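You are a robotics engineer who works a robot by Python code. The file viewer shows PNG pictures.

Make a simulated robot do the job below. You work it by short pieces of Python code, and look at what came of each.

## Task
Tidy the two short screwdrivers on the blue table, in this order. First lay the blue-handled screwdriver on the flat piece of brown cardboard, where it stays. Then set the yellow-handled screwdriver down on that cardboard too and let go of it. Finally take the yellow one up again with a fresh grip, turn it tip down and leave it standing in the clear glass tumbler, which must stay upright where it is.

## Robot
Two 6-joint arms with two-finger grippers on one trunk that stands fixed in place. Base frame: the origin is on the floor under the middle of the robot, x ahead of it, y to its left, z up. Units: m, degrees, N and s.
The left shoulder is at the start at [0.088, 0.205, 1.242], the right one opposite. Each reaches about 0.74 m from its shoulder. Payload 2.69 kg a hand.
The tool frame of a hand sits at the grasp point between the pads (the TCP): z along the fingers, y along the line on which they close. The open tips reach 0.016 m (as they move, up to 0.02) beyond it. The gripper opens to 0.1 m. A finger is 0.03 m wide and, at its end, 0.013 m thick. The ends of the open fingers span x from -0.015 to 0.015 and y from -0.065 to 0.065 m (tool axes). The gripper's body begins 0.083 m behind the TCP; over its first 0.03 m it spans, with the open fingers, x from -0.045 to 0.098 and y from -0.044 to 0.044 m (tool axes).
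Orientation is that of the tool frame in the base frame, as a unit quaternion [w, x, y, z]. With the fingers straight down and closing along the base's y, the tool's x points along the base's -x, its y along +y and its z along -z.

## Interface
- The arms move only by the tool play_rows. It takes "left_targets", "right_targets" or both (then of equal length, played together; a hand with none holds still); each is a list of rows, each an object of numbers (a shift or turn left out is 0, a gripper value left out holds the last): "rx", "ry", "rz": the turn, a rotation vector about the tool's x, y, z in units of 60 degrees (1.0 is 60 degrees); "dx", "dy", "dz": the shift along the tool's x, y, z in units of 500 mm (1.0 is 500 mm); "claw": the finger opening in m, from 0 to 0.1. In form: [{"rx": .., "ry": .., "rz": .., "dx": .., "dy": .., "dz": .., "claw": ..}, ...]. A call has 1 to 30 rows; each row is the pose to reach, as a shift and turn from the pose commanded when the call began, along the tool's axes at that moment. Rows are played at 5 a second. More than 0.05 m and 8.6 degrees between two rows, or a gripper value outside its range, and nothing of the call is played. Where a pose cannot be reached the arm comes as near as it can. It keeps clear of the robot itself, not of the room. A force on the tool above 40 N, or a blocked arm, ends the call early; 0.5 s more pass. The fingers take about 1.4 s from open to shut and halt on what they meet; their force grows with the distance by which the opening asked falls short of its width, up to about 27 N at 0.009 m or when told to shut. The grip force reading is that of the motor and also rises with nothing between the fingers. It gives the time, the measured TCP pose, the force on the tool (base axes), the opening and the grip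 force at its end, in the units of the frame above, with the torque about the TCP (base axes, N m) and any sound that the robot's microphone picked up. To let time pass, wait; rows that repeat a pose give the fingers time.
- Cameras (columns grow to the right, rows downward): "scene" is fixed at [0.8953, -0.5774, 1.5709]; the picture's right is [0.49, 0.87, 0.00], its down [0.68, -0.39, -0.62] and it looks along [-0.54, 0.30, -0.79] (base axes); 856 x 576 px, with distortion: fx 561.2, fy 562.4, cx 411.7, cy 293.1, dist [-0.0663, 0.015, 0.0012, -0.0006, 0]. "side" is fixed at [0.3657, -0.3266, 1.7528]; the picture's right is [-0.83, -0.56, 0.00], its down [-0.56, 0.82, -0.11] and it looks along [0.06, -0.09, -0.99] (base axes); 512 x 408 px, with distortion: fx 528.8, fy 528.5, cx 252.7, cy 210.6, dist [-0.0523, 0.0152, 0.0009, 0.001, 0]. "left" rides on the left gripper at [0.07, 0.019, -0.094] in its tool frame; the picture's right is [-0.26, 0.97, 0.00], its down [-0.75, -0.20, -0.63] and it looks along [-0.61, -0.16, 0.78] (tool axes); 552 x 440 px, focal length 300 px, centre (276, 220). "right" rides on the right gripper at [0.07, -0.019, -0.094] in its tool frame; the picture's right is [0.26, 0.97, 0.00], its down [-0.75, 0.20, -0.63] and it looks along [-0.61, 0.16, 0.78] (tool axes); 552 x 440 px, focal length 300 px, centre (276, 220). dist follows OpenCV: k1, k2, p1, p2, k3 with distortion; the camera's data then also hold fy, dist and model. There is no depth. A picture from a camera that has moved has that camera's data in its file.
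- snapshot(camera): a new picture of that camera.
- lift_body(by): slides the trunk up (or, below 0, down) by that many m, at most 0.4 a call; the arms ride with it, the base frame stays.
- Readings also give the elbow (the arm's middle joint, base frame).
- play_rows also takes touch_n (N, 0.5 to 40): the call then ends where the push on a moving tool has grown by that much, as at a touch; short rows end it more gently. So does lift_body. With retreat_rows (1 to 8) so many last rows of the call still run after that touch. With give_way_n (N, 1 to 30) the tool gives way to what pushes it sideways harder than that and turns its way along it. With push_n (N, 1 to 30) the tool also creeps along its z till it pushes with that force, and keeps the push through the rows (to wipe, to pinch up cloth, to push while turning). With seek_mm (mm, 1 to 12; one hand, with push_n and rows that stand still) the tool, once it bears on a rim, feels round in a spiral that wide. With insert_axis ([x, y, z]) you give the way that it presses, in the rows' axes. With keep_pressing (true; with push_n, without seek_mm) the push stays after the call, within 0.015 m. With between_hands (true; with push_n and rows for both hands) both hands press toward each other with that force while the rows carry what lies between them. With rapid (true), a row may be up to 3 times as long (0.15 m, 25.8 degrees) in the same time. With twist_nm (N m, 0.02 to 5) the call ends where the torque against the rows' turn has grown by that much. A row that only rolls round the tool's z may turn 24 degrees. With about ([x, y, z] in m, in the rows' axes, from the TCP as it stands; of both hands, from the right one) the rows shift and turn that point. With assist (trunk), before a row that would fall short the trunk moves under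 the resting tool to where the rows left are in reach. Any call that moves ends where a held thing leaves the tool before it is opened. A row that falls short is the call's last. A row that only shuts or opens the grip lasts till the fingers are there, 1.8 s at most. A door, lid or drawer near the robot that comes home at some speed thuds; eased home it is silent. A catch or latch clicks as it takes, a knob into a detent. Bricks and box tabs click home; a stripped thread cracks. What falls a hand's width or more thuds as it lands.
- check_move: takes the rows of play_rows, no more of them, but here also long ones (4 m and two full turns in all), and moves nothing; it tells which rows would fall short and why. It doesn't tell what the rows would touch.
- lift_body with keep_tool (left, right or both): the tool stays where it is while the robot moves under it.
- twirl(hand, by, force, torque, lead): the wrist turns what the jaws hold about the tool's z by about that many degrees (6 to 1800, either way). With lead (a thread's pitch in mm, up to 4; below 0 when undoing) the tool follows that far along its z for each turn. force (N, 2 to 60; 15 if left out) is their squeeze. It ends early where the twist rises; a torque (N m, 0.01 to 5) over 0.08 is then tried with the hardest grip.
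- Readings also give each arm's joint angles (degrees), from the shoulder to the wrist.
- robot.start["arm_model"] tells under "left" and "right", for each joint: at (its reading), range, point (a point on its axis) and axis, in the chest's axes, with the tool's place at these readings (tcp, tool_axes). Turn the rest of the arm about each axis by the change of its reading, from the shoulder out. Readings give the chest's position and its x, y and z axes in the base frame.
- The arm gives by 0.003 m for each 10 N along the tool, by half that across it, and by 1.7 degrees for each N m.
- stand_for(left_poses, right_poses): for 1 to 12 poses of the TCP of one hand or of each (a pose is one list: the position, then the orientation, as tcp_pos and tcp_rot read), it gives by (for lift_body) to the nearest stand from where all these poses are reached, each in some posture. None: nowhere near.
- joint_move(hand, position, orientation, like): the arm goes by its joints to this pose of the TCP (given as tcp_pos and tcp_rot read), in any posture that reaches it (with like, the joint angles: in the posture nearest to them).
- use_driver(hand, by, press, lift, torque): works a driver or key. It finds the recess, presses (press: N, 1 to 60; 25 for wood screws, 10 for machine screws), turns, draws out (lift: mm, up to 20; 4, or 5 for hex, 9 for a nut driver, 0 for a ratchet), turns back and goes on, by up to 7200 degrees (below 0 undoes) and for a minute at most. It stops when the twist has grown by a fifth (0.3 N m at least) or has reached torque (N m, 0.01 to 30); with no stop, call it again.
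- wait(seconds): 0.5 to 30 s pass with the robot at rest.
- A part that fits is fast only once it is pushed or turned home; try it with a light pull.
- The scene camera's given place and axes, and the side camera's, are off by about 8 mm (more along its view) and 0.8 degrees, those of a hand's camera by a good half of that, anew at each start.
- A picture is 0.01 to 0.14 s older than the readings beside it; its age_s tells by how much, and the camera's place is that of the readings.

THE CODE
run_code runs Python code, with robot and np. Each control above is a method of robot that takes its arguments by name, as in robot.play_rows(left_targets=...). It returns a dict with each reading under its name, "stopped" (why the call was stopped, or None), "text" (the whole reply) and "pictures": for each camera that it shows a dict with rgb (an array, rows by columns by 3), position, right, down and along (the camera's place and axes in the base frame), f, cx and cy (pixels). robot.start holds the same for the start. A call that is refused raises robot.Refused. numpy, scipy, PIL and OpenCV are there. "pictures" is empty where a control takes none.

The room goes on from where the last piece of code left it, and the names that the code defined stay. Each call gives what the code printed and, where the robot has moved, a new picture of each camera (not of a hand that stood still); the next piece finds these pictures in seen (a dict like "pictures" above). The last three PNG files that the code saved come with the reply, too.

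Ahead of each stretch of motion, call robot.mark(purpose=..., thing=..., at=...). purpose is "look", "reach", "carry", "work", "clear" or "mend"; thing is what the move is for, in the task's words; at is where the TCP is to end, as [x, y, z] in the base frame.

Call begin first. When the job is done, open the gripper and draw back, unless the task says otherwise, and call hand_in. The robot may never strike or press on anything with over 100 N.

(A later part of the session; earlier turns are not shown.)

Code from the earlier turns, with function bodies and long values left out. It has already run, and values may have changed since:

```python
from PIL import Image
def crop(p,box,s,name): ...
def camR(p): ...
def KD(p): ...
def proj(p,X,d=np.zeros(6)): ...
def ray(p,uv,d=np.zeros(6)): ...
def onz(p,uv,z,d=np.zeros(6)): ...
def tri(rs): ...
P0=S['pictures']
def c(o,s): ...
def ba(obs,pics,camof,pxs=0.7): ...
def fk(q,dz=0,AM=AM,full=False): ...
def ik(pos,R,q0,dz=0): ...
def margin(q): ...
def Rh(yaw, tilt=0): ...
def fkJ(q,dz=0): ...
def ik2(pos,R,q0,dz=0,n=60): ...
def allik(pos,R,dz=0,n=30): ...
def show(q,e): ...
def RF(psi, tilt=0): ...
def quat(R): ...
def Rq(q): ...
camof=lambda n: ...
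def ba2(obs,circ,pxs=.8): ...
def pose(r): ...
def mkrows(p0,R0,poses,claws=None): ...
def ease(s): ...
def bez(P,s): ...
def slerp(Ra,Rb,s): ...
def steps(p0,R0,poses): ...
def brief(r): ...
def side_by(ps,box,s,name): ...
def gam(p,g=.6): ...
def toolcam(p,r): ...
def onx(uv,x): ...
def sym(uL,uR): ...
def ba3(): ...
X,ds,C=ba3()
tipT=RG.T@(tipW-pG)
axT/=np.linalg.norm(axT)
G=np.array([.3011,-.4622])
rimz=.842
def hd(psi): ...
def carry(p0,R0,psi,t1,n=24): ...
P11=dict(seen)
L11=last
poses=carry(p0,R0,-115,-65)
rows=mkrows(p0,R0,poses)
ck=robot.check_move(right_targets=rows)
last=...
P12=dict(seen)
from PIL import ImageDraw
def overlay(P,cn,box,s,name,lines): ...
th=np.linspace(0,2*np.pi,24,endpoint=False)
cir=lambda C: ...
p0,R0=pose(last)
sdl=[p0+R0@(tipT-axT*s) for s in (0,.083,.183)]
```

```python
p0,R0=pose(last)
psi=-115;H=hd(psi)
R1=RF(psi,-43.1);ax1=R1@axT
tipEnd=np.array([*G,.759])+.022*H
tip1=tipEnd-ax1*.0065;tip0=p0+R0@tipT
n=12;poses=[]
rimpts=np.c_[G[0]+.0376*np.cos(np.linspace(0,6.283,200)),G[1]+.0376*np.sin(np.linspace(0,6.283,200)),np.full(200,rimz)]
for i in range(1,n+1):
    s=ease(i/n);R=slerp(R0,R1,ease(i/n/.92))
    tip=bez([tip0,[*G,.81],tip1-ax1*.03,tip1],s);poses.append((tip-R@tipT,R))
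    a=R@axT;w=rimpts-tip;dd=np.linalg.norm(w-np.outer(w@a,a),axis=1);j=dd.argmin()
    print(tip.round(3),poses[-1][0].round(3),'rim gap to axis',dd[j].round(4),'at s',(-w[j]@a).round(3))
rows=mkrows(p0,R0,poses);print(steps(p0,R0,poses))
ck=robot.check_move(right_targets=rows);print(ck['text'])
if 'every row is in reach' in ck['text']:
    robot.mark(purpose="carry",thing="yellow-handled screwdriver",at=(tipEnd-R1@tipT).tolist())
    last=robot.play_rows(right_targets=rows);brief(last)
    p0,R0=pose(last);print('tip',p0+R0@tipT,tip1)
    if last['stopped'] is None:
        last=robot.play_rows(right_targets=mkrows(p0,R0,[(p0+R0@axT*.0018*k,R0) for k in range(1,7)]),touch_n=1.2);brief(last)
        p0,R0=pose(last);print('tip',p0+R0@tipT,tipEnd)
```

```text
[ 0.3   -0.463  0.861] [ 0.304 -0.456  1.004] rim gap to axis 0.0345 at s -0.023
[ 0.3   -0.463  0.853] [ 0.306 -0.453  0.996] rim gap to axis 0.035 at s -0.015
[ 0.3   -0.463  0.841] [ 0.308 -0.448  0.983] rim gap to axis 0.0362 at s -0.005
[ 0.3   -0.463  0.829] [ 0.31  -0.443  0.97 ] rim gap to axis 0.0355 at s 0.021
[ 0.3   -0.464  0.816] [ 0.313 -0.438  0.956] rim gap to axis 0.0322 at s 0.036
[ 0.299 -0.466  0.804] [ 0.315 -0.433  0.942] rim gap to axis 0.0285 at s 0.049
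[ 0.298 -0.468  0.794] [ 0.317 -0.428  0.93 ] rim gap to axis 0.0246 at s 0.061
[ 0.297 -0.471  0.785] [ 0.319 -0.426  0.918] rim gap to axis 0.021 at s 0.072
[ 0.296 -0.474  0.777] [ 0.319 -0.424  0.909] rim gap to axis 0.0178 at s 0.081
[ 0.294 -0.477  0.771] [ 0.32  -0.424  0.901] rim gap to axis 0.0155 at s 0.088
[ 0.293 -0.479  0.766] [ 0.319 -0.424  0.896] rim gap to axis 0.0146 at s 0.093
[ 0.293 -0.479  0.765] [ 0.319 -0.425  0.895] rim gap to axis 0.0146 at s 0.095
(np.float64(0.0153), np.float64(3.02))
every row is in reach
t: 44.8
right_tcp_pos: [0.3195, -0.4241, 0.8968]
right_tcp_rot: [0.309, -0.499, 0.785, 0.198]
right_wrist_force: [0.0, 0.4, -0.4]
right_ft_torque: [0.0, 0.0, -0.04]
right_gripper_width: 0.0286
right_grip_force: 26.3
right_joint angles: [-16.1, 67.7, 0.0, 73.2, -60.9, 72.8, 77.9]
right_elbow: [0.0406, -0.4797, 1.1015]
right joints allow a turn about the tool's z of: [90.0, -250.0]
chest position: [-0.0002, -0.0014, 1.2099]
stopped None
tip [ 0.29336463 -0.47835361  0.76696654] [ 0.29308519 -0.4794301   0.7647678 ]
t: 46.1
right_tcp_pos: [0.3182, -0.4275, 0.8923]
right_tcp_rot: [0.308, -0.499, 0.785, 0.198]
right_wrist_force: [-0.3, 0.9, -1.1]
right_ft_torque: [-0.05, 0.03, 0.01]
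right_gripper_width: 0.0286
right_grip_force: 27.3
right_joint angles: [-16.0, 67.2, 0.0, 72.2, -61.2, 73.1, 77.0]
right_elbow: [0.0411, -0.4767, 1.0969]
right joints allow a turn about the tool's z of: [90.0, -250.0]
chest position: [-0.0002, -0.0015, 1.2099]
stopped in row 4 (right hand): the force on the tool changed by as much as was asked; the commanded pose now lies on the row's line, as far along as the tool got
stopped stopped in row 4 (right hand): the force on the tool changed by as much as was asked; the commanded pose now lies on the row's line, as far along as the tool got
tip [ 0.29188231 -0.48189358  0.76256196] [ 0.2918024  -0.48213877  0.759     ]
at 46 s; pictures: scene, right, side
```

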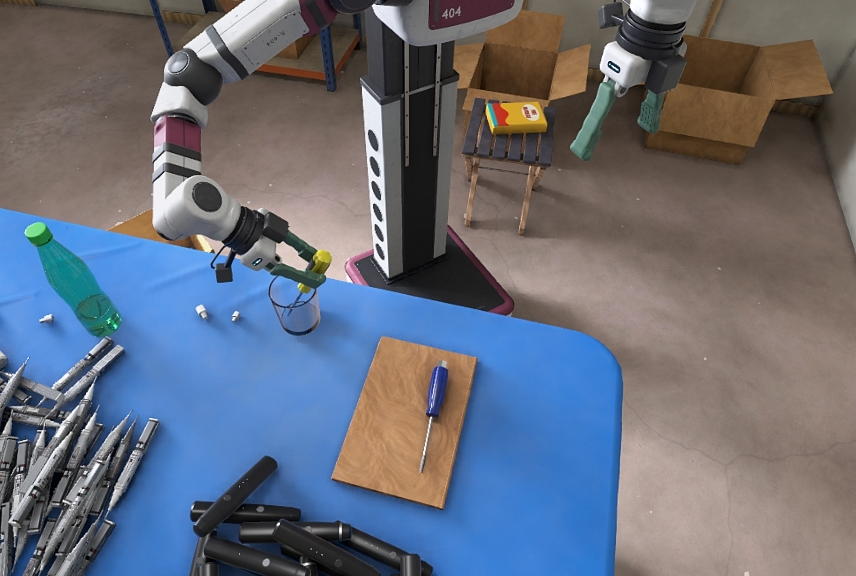

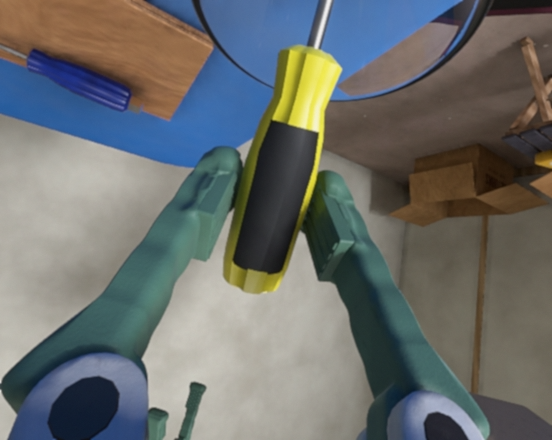

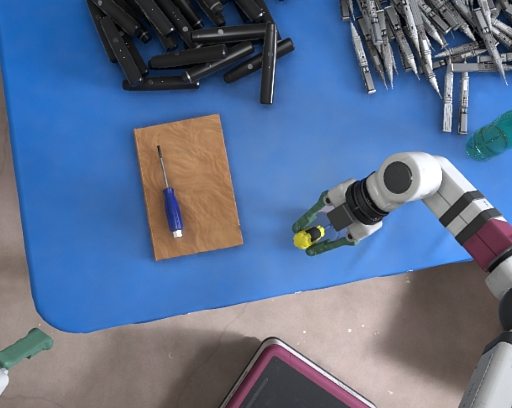

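```python
P13=dict(seen)
p0,R0=pose(last)
pe=p0-R0[:,2]*.085+np.array([0,0,.035])
robot.mark(purpose="clear",thing="yellow-handled screwdriver",at=pe.tolist())
n=9
poses=[(bez([p0,p0-R0[:,2]*.06,pe],ease(i/n)),R0) for i in range(1,n+1)]
ck=robot.check_move(right_targets=mkrows(p0,R0,poses));print(ck['text'],pe)
if 'every row is in reach' in ck['text']:
    last=robot.play_rows(right_targets=[{'claw':.06}]);brief(last)
    last=robot.play_rows(right_targets=mkrows(p0,R0,poses,[min(.1,.06+.008*i) for i in range(1,n+1)]));brief(last)
```

```text
every row is in reach [ 0.29387657 -0.48008787  0.98949234]
t: 47.1
right_tcp_pos: [0.3183, -0.4276, 0.8922]
right_tcp_rot: [0.308, -0.499, 0.785, 0.198]
right_wrist_force: [-0.1, 0.5, 0.5]
right_mean force: [0.31, 0.0, -0.37]
right_ft_torque: [-0.03, 0.01, 0.03]
right_gripper_width: 0.0599
right_grip_force: 0.0
right_joint angles: [-15.8, 67.1, 0.0, 72.0, -61.3, 73.2, 77.0]
right_elbow: [0.0412, -0.4764, 1.096]
right joints allow a turn about the tool's z of: [90.0, -250.0]
chest position: [-0.0003, -0.0012, 1.2099]
stopped None
t: 49.2
right_tcp_pos: [0.2942, -0.4791, 0.9891]
right_tcp_rot: [0.309, -0.5, 0.785, 0.195]
right_wrist_force: [-1.3, -1.2, -0.8]
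right_ft_torque: [0.02, -0.02, -0.01]
right_gripper_width: 0.1002
right_grip_force: 0.2
right_joint angles: [-38.2, 93.0, 0.0, 74.4, -26.3, 70.5, 62.2]
right_elbow: [0.0361, -0.4986, 1.2231]
right joints allow a turn about the tool's z of: [110.0, -230.0]
chest position: [-0.0002, -0.0011, 1.2099]
stopped None
at 49 s; pictures: scene, right, side
```

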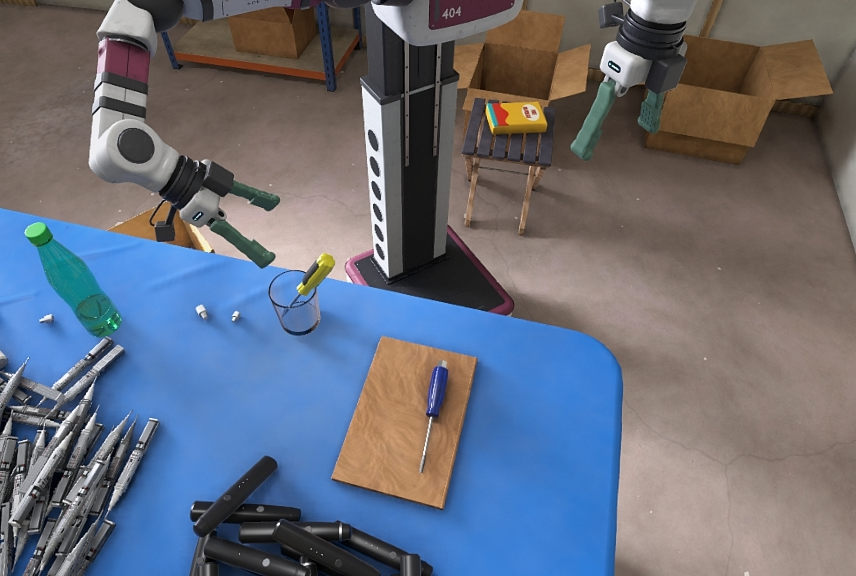

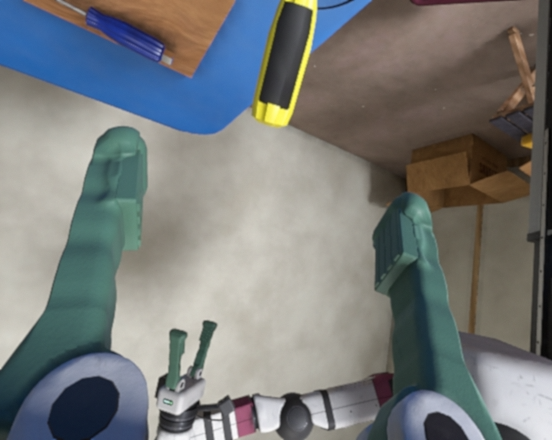

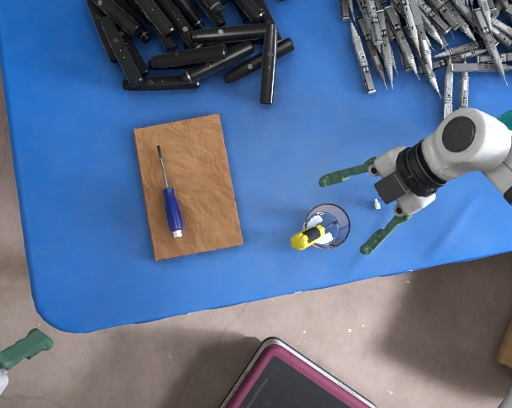

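```python
P14=dict(seen)
r=robot.wait(seconds=2)
P15={cn:robot.snapshot(camera=cn)['pictures'][cn] for cn in ('scene','side','right')}
side_by([P0['scene'],P14['scene'],P15['scene']],(255,240,345,345),6,'a.png')
side_by([P0['side'],P14['side'],P15['side']],(280,190,365,265),6,'b.png')
df=np.abs(P15['scene']['rgb'].astype(int)-P0['scene']['rgb']).max(2)
Image.fromarray(np.clip(df*3,0,255).astype(np.uint8)).save('c.png')
def ycen(p):
    a=p['rgb'].astype(int);m=(a[...,0]>150)&(a[...,1]>150)&(a[...,2]<90);m[:,400:]=0;m[150:]=0
    return np.argwhere(m).mean(0).round(1)
print(ycen(P14['right']),ycen(P15['right']))
```

```text
[ 98.2 274.5] [ 98.6 274.3]
at 51 s; pictures: scene, side, a.png, b.png, c.png
```

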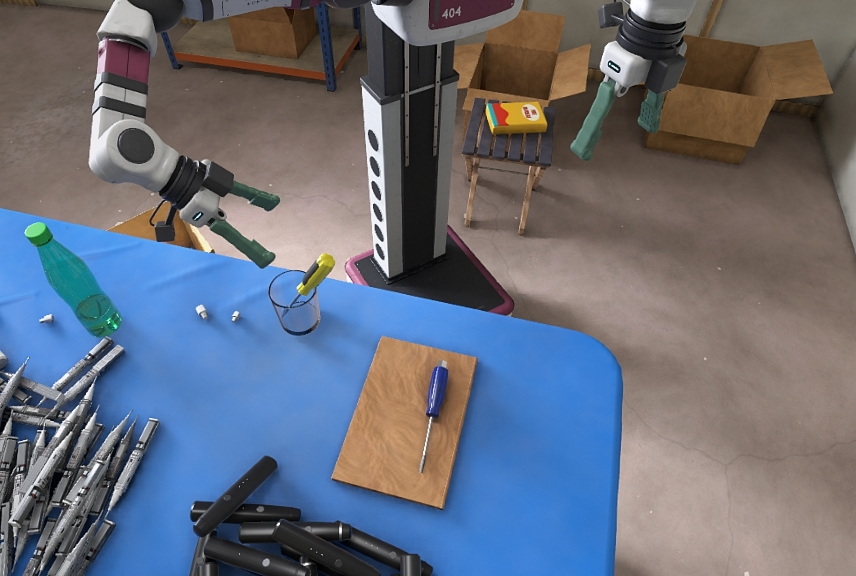

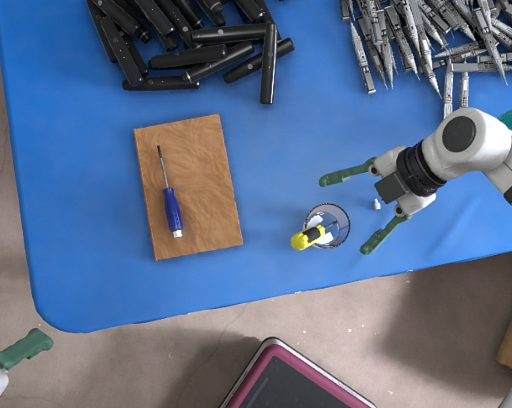

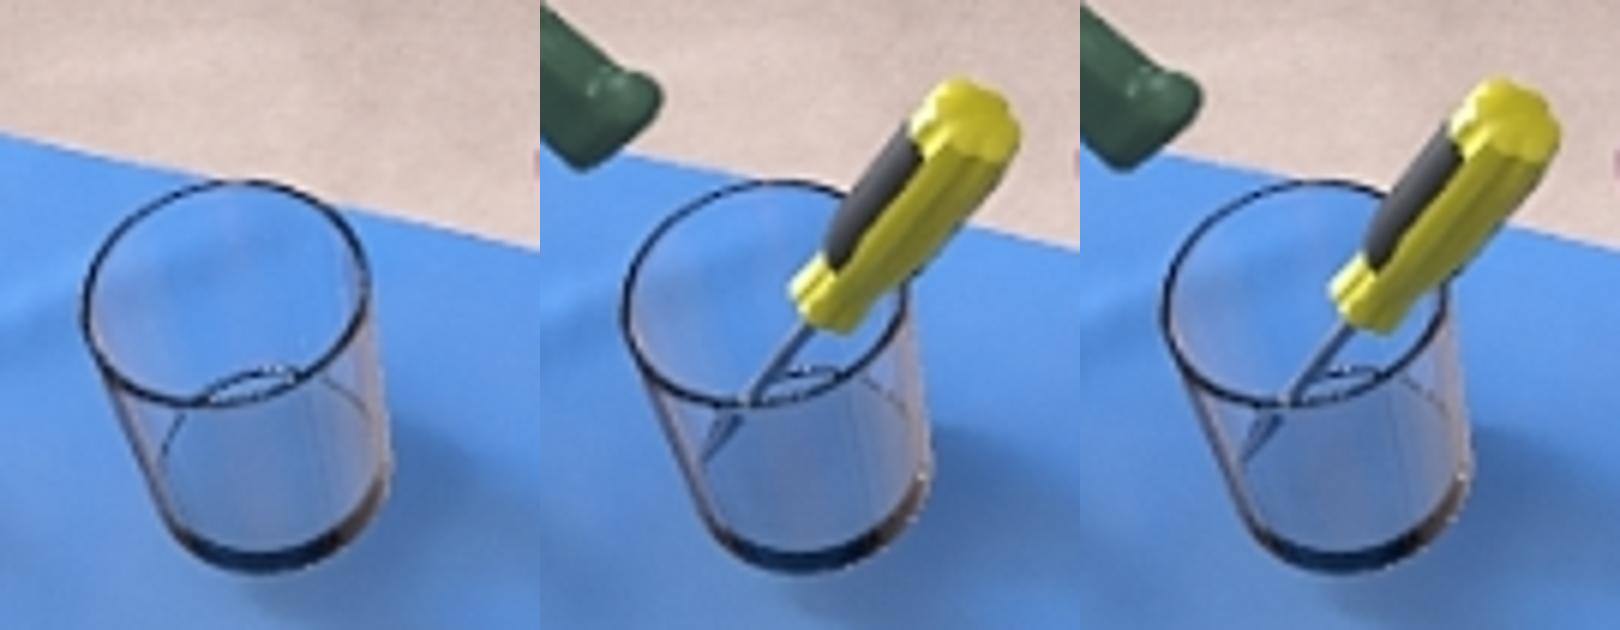

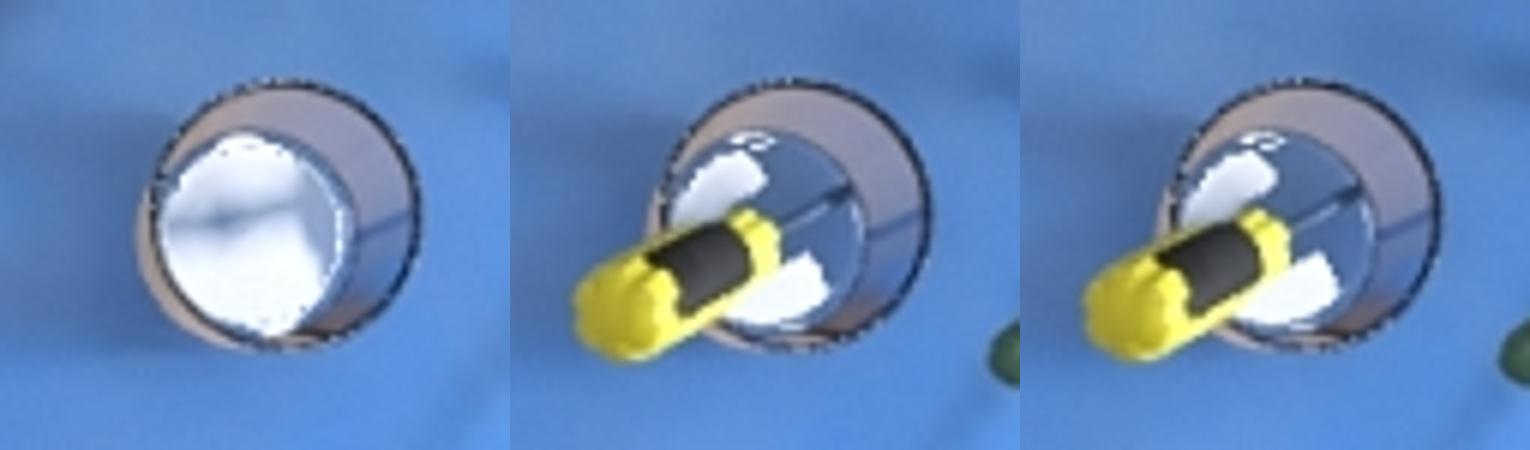

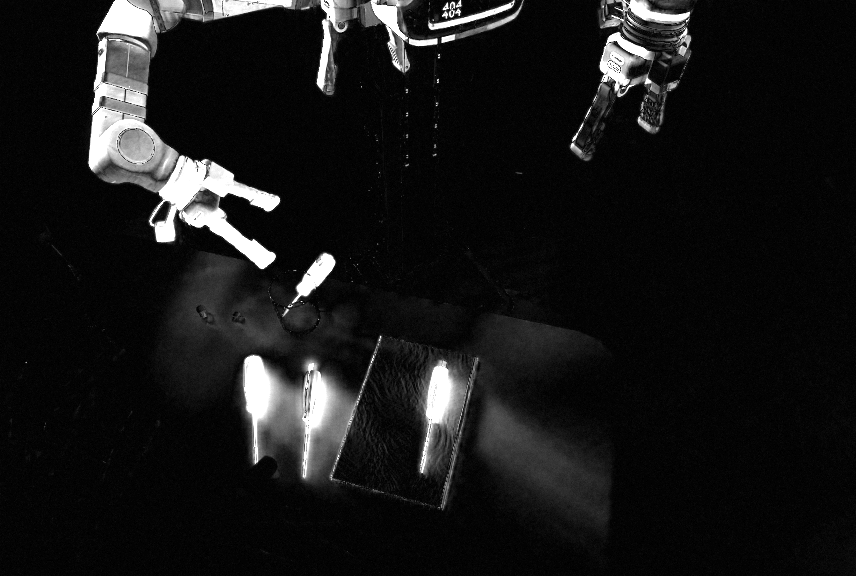

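Request:
hand_in()

```text
Handed in.
```

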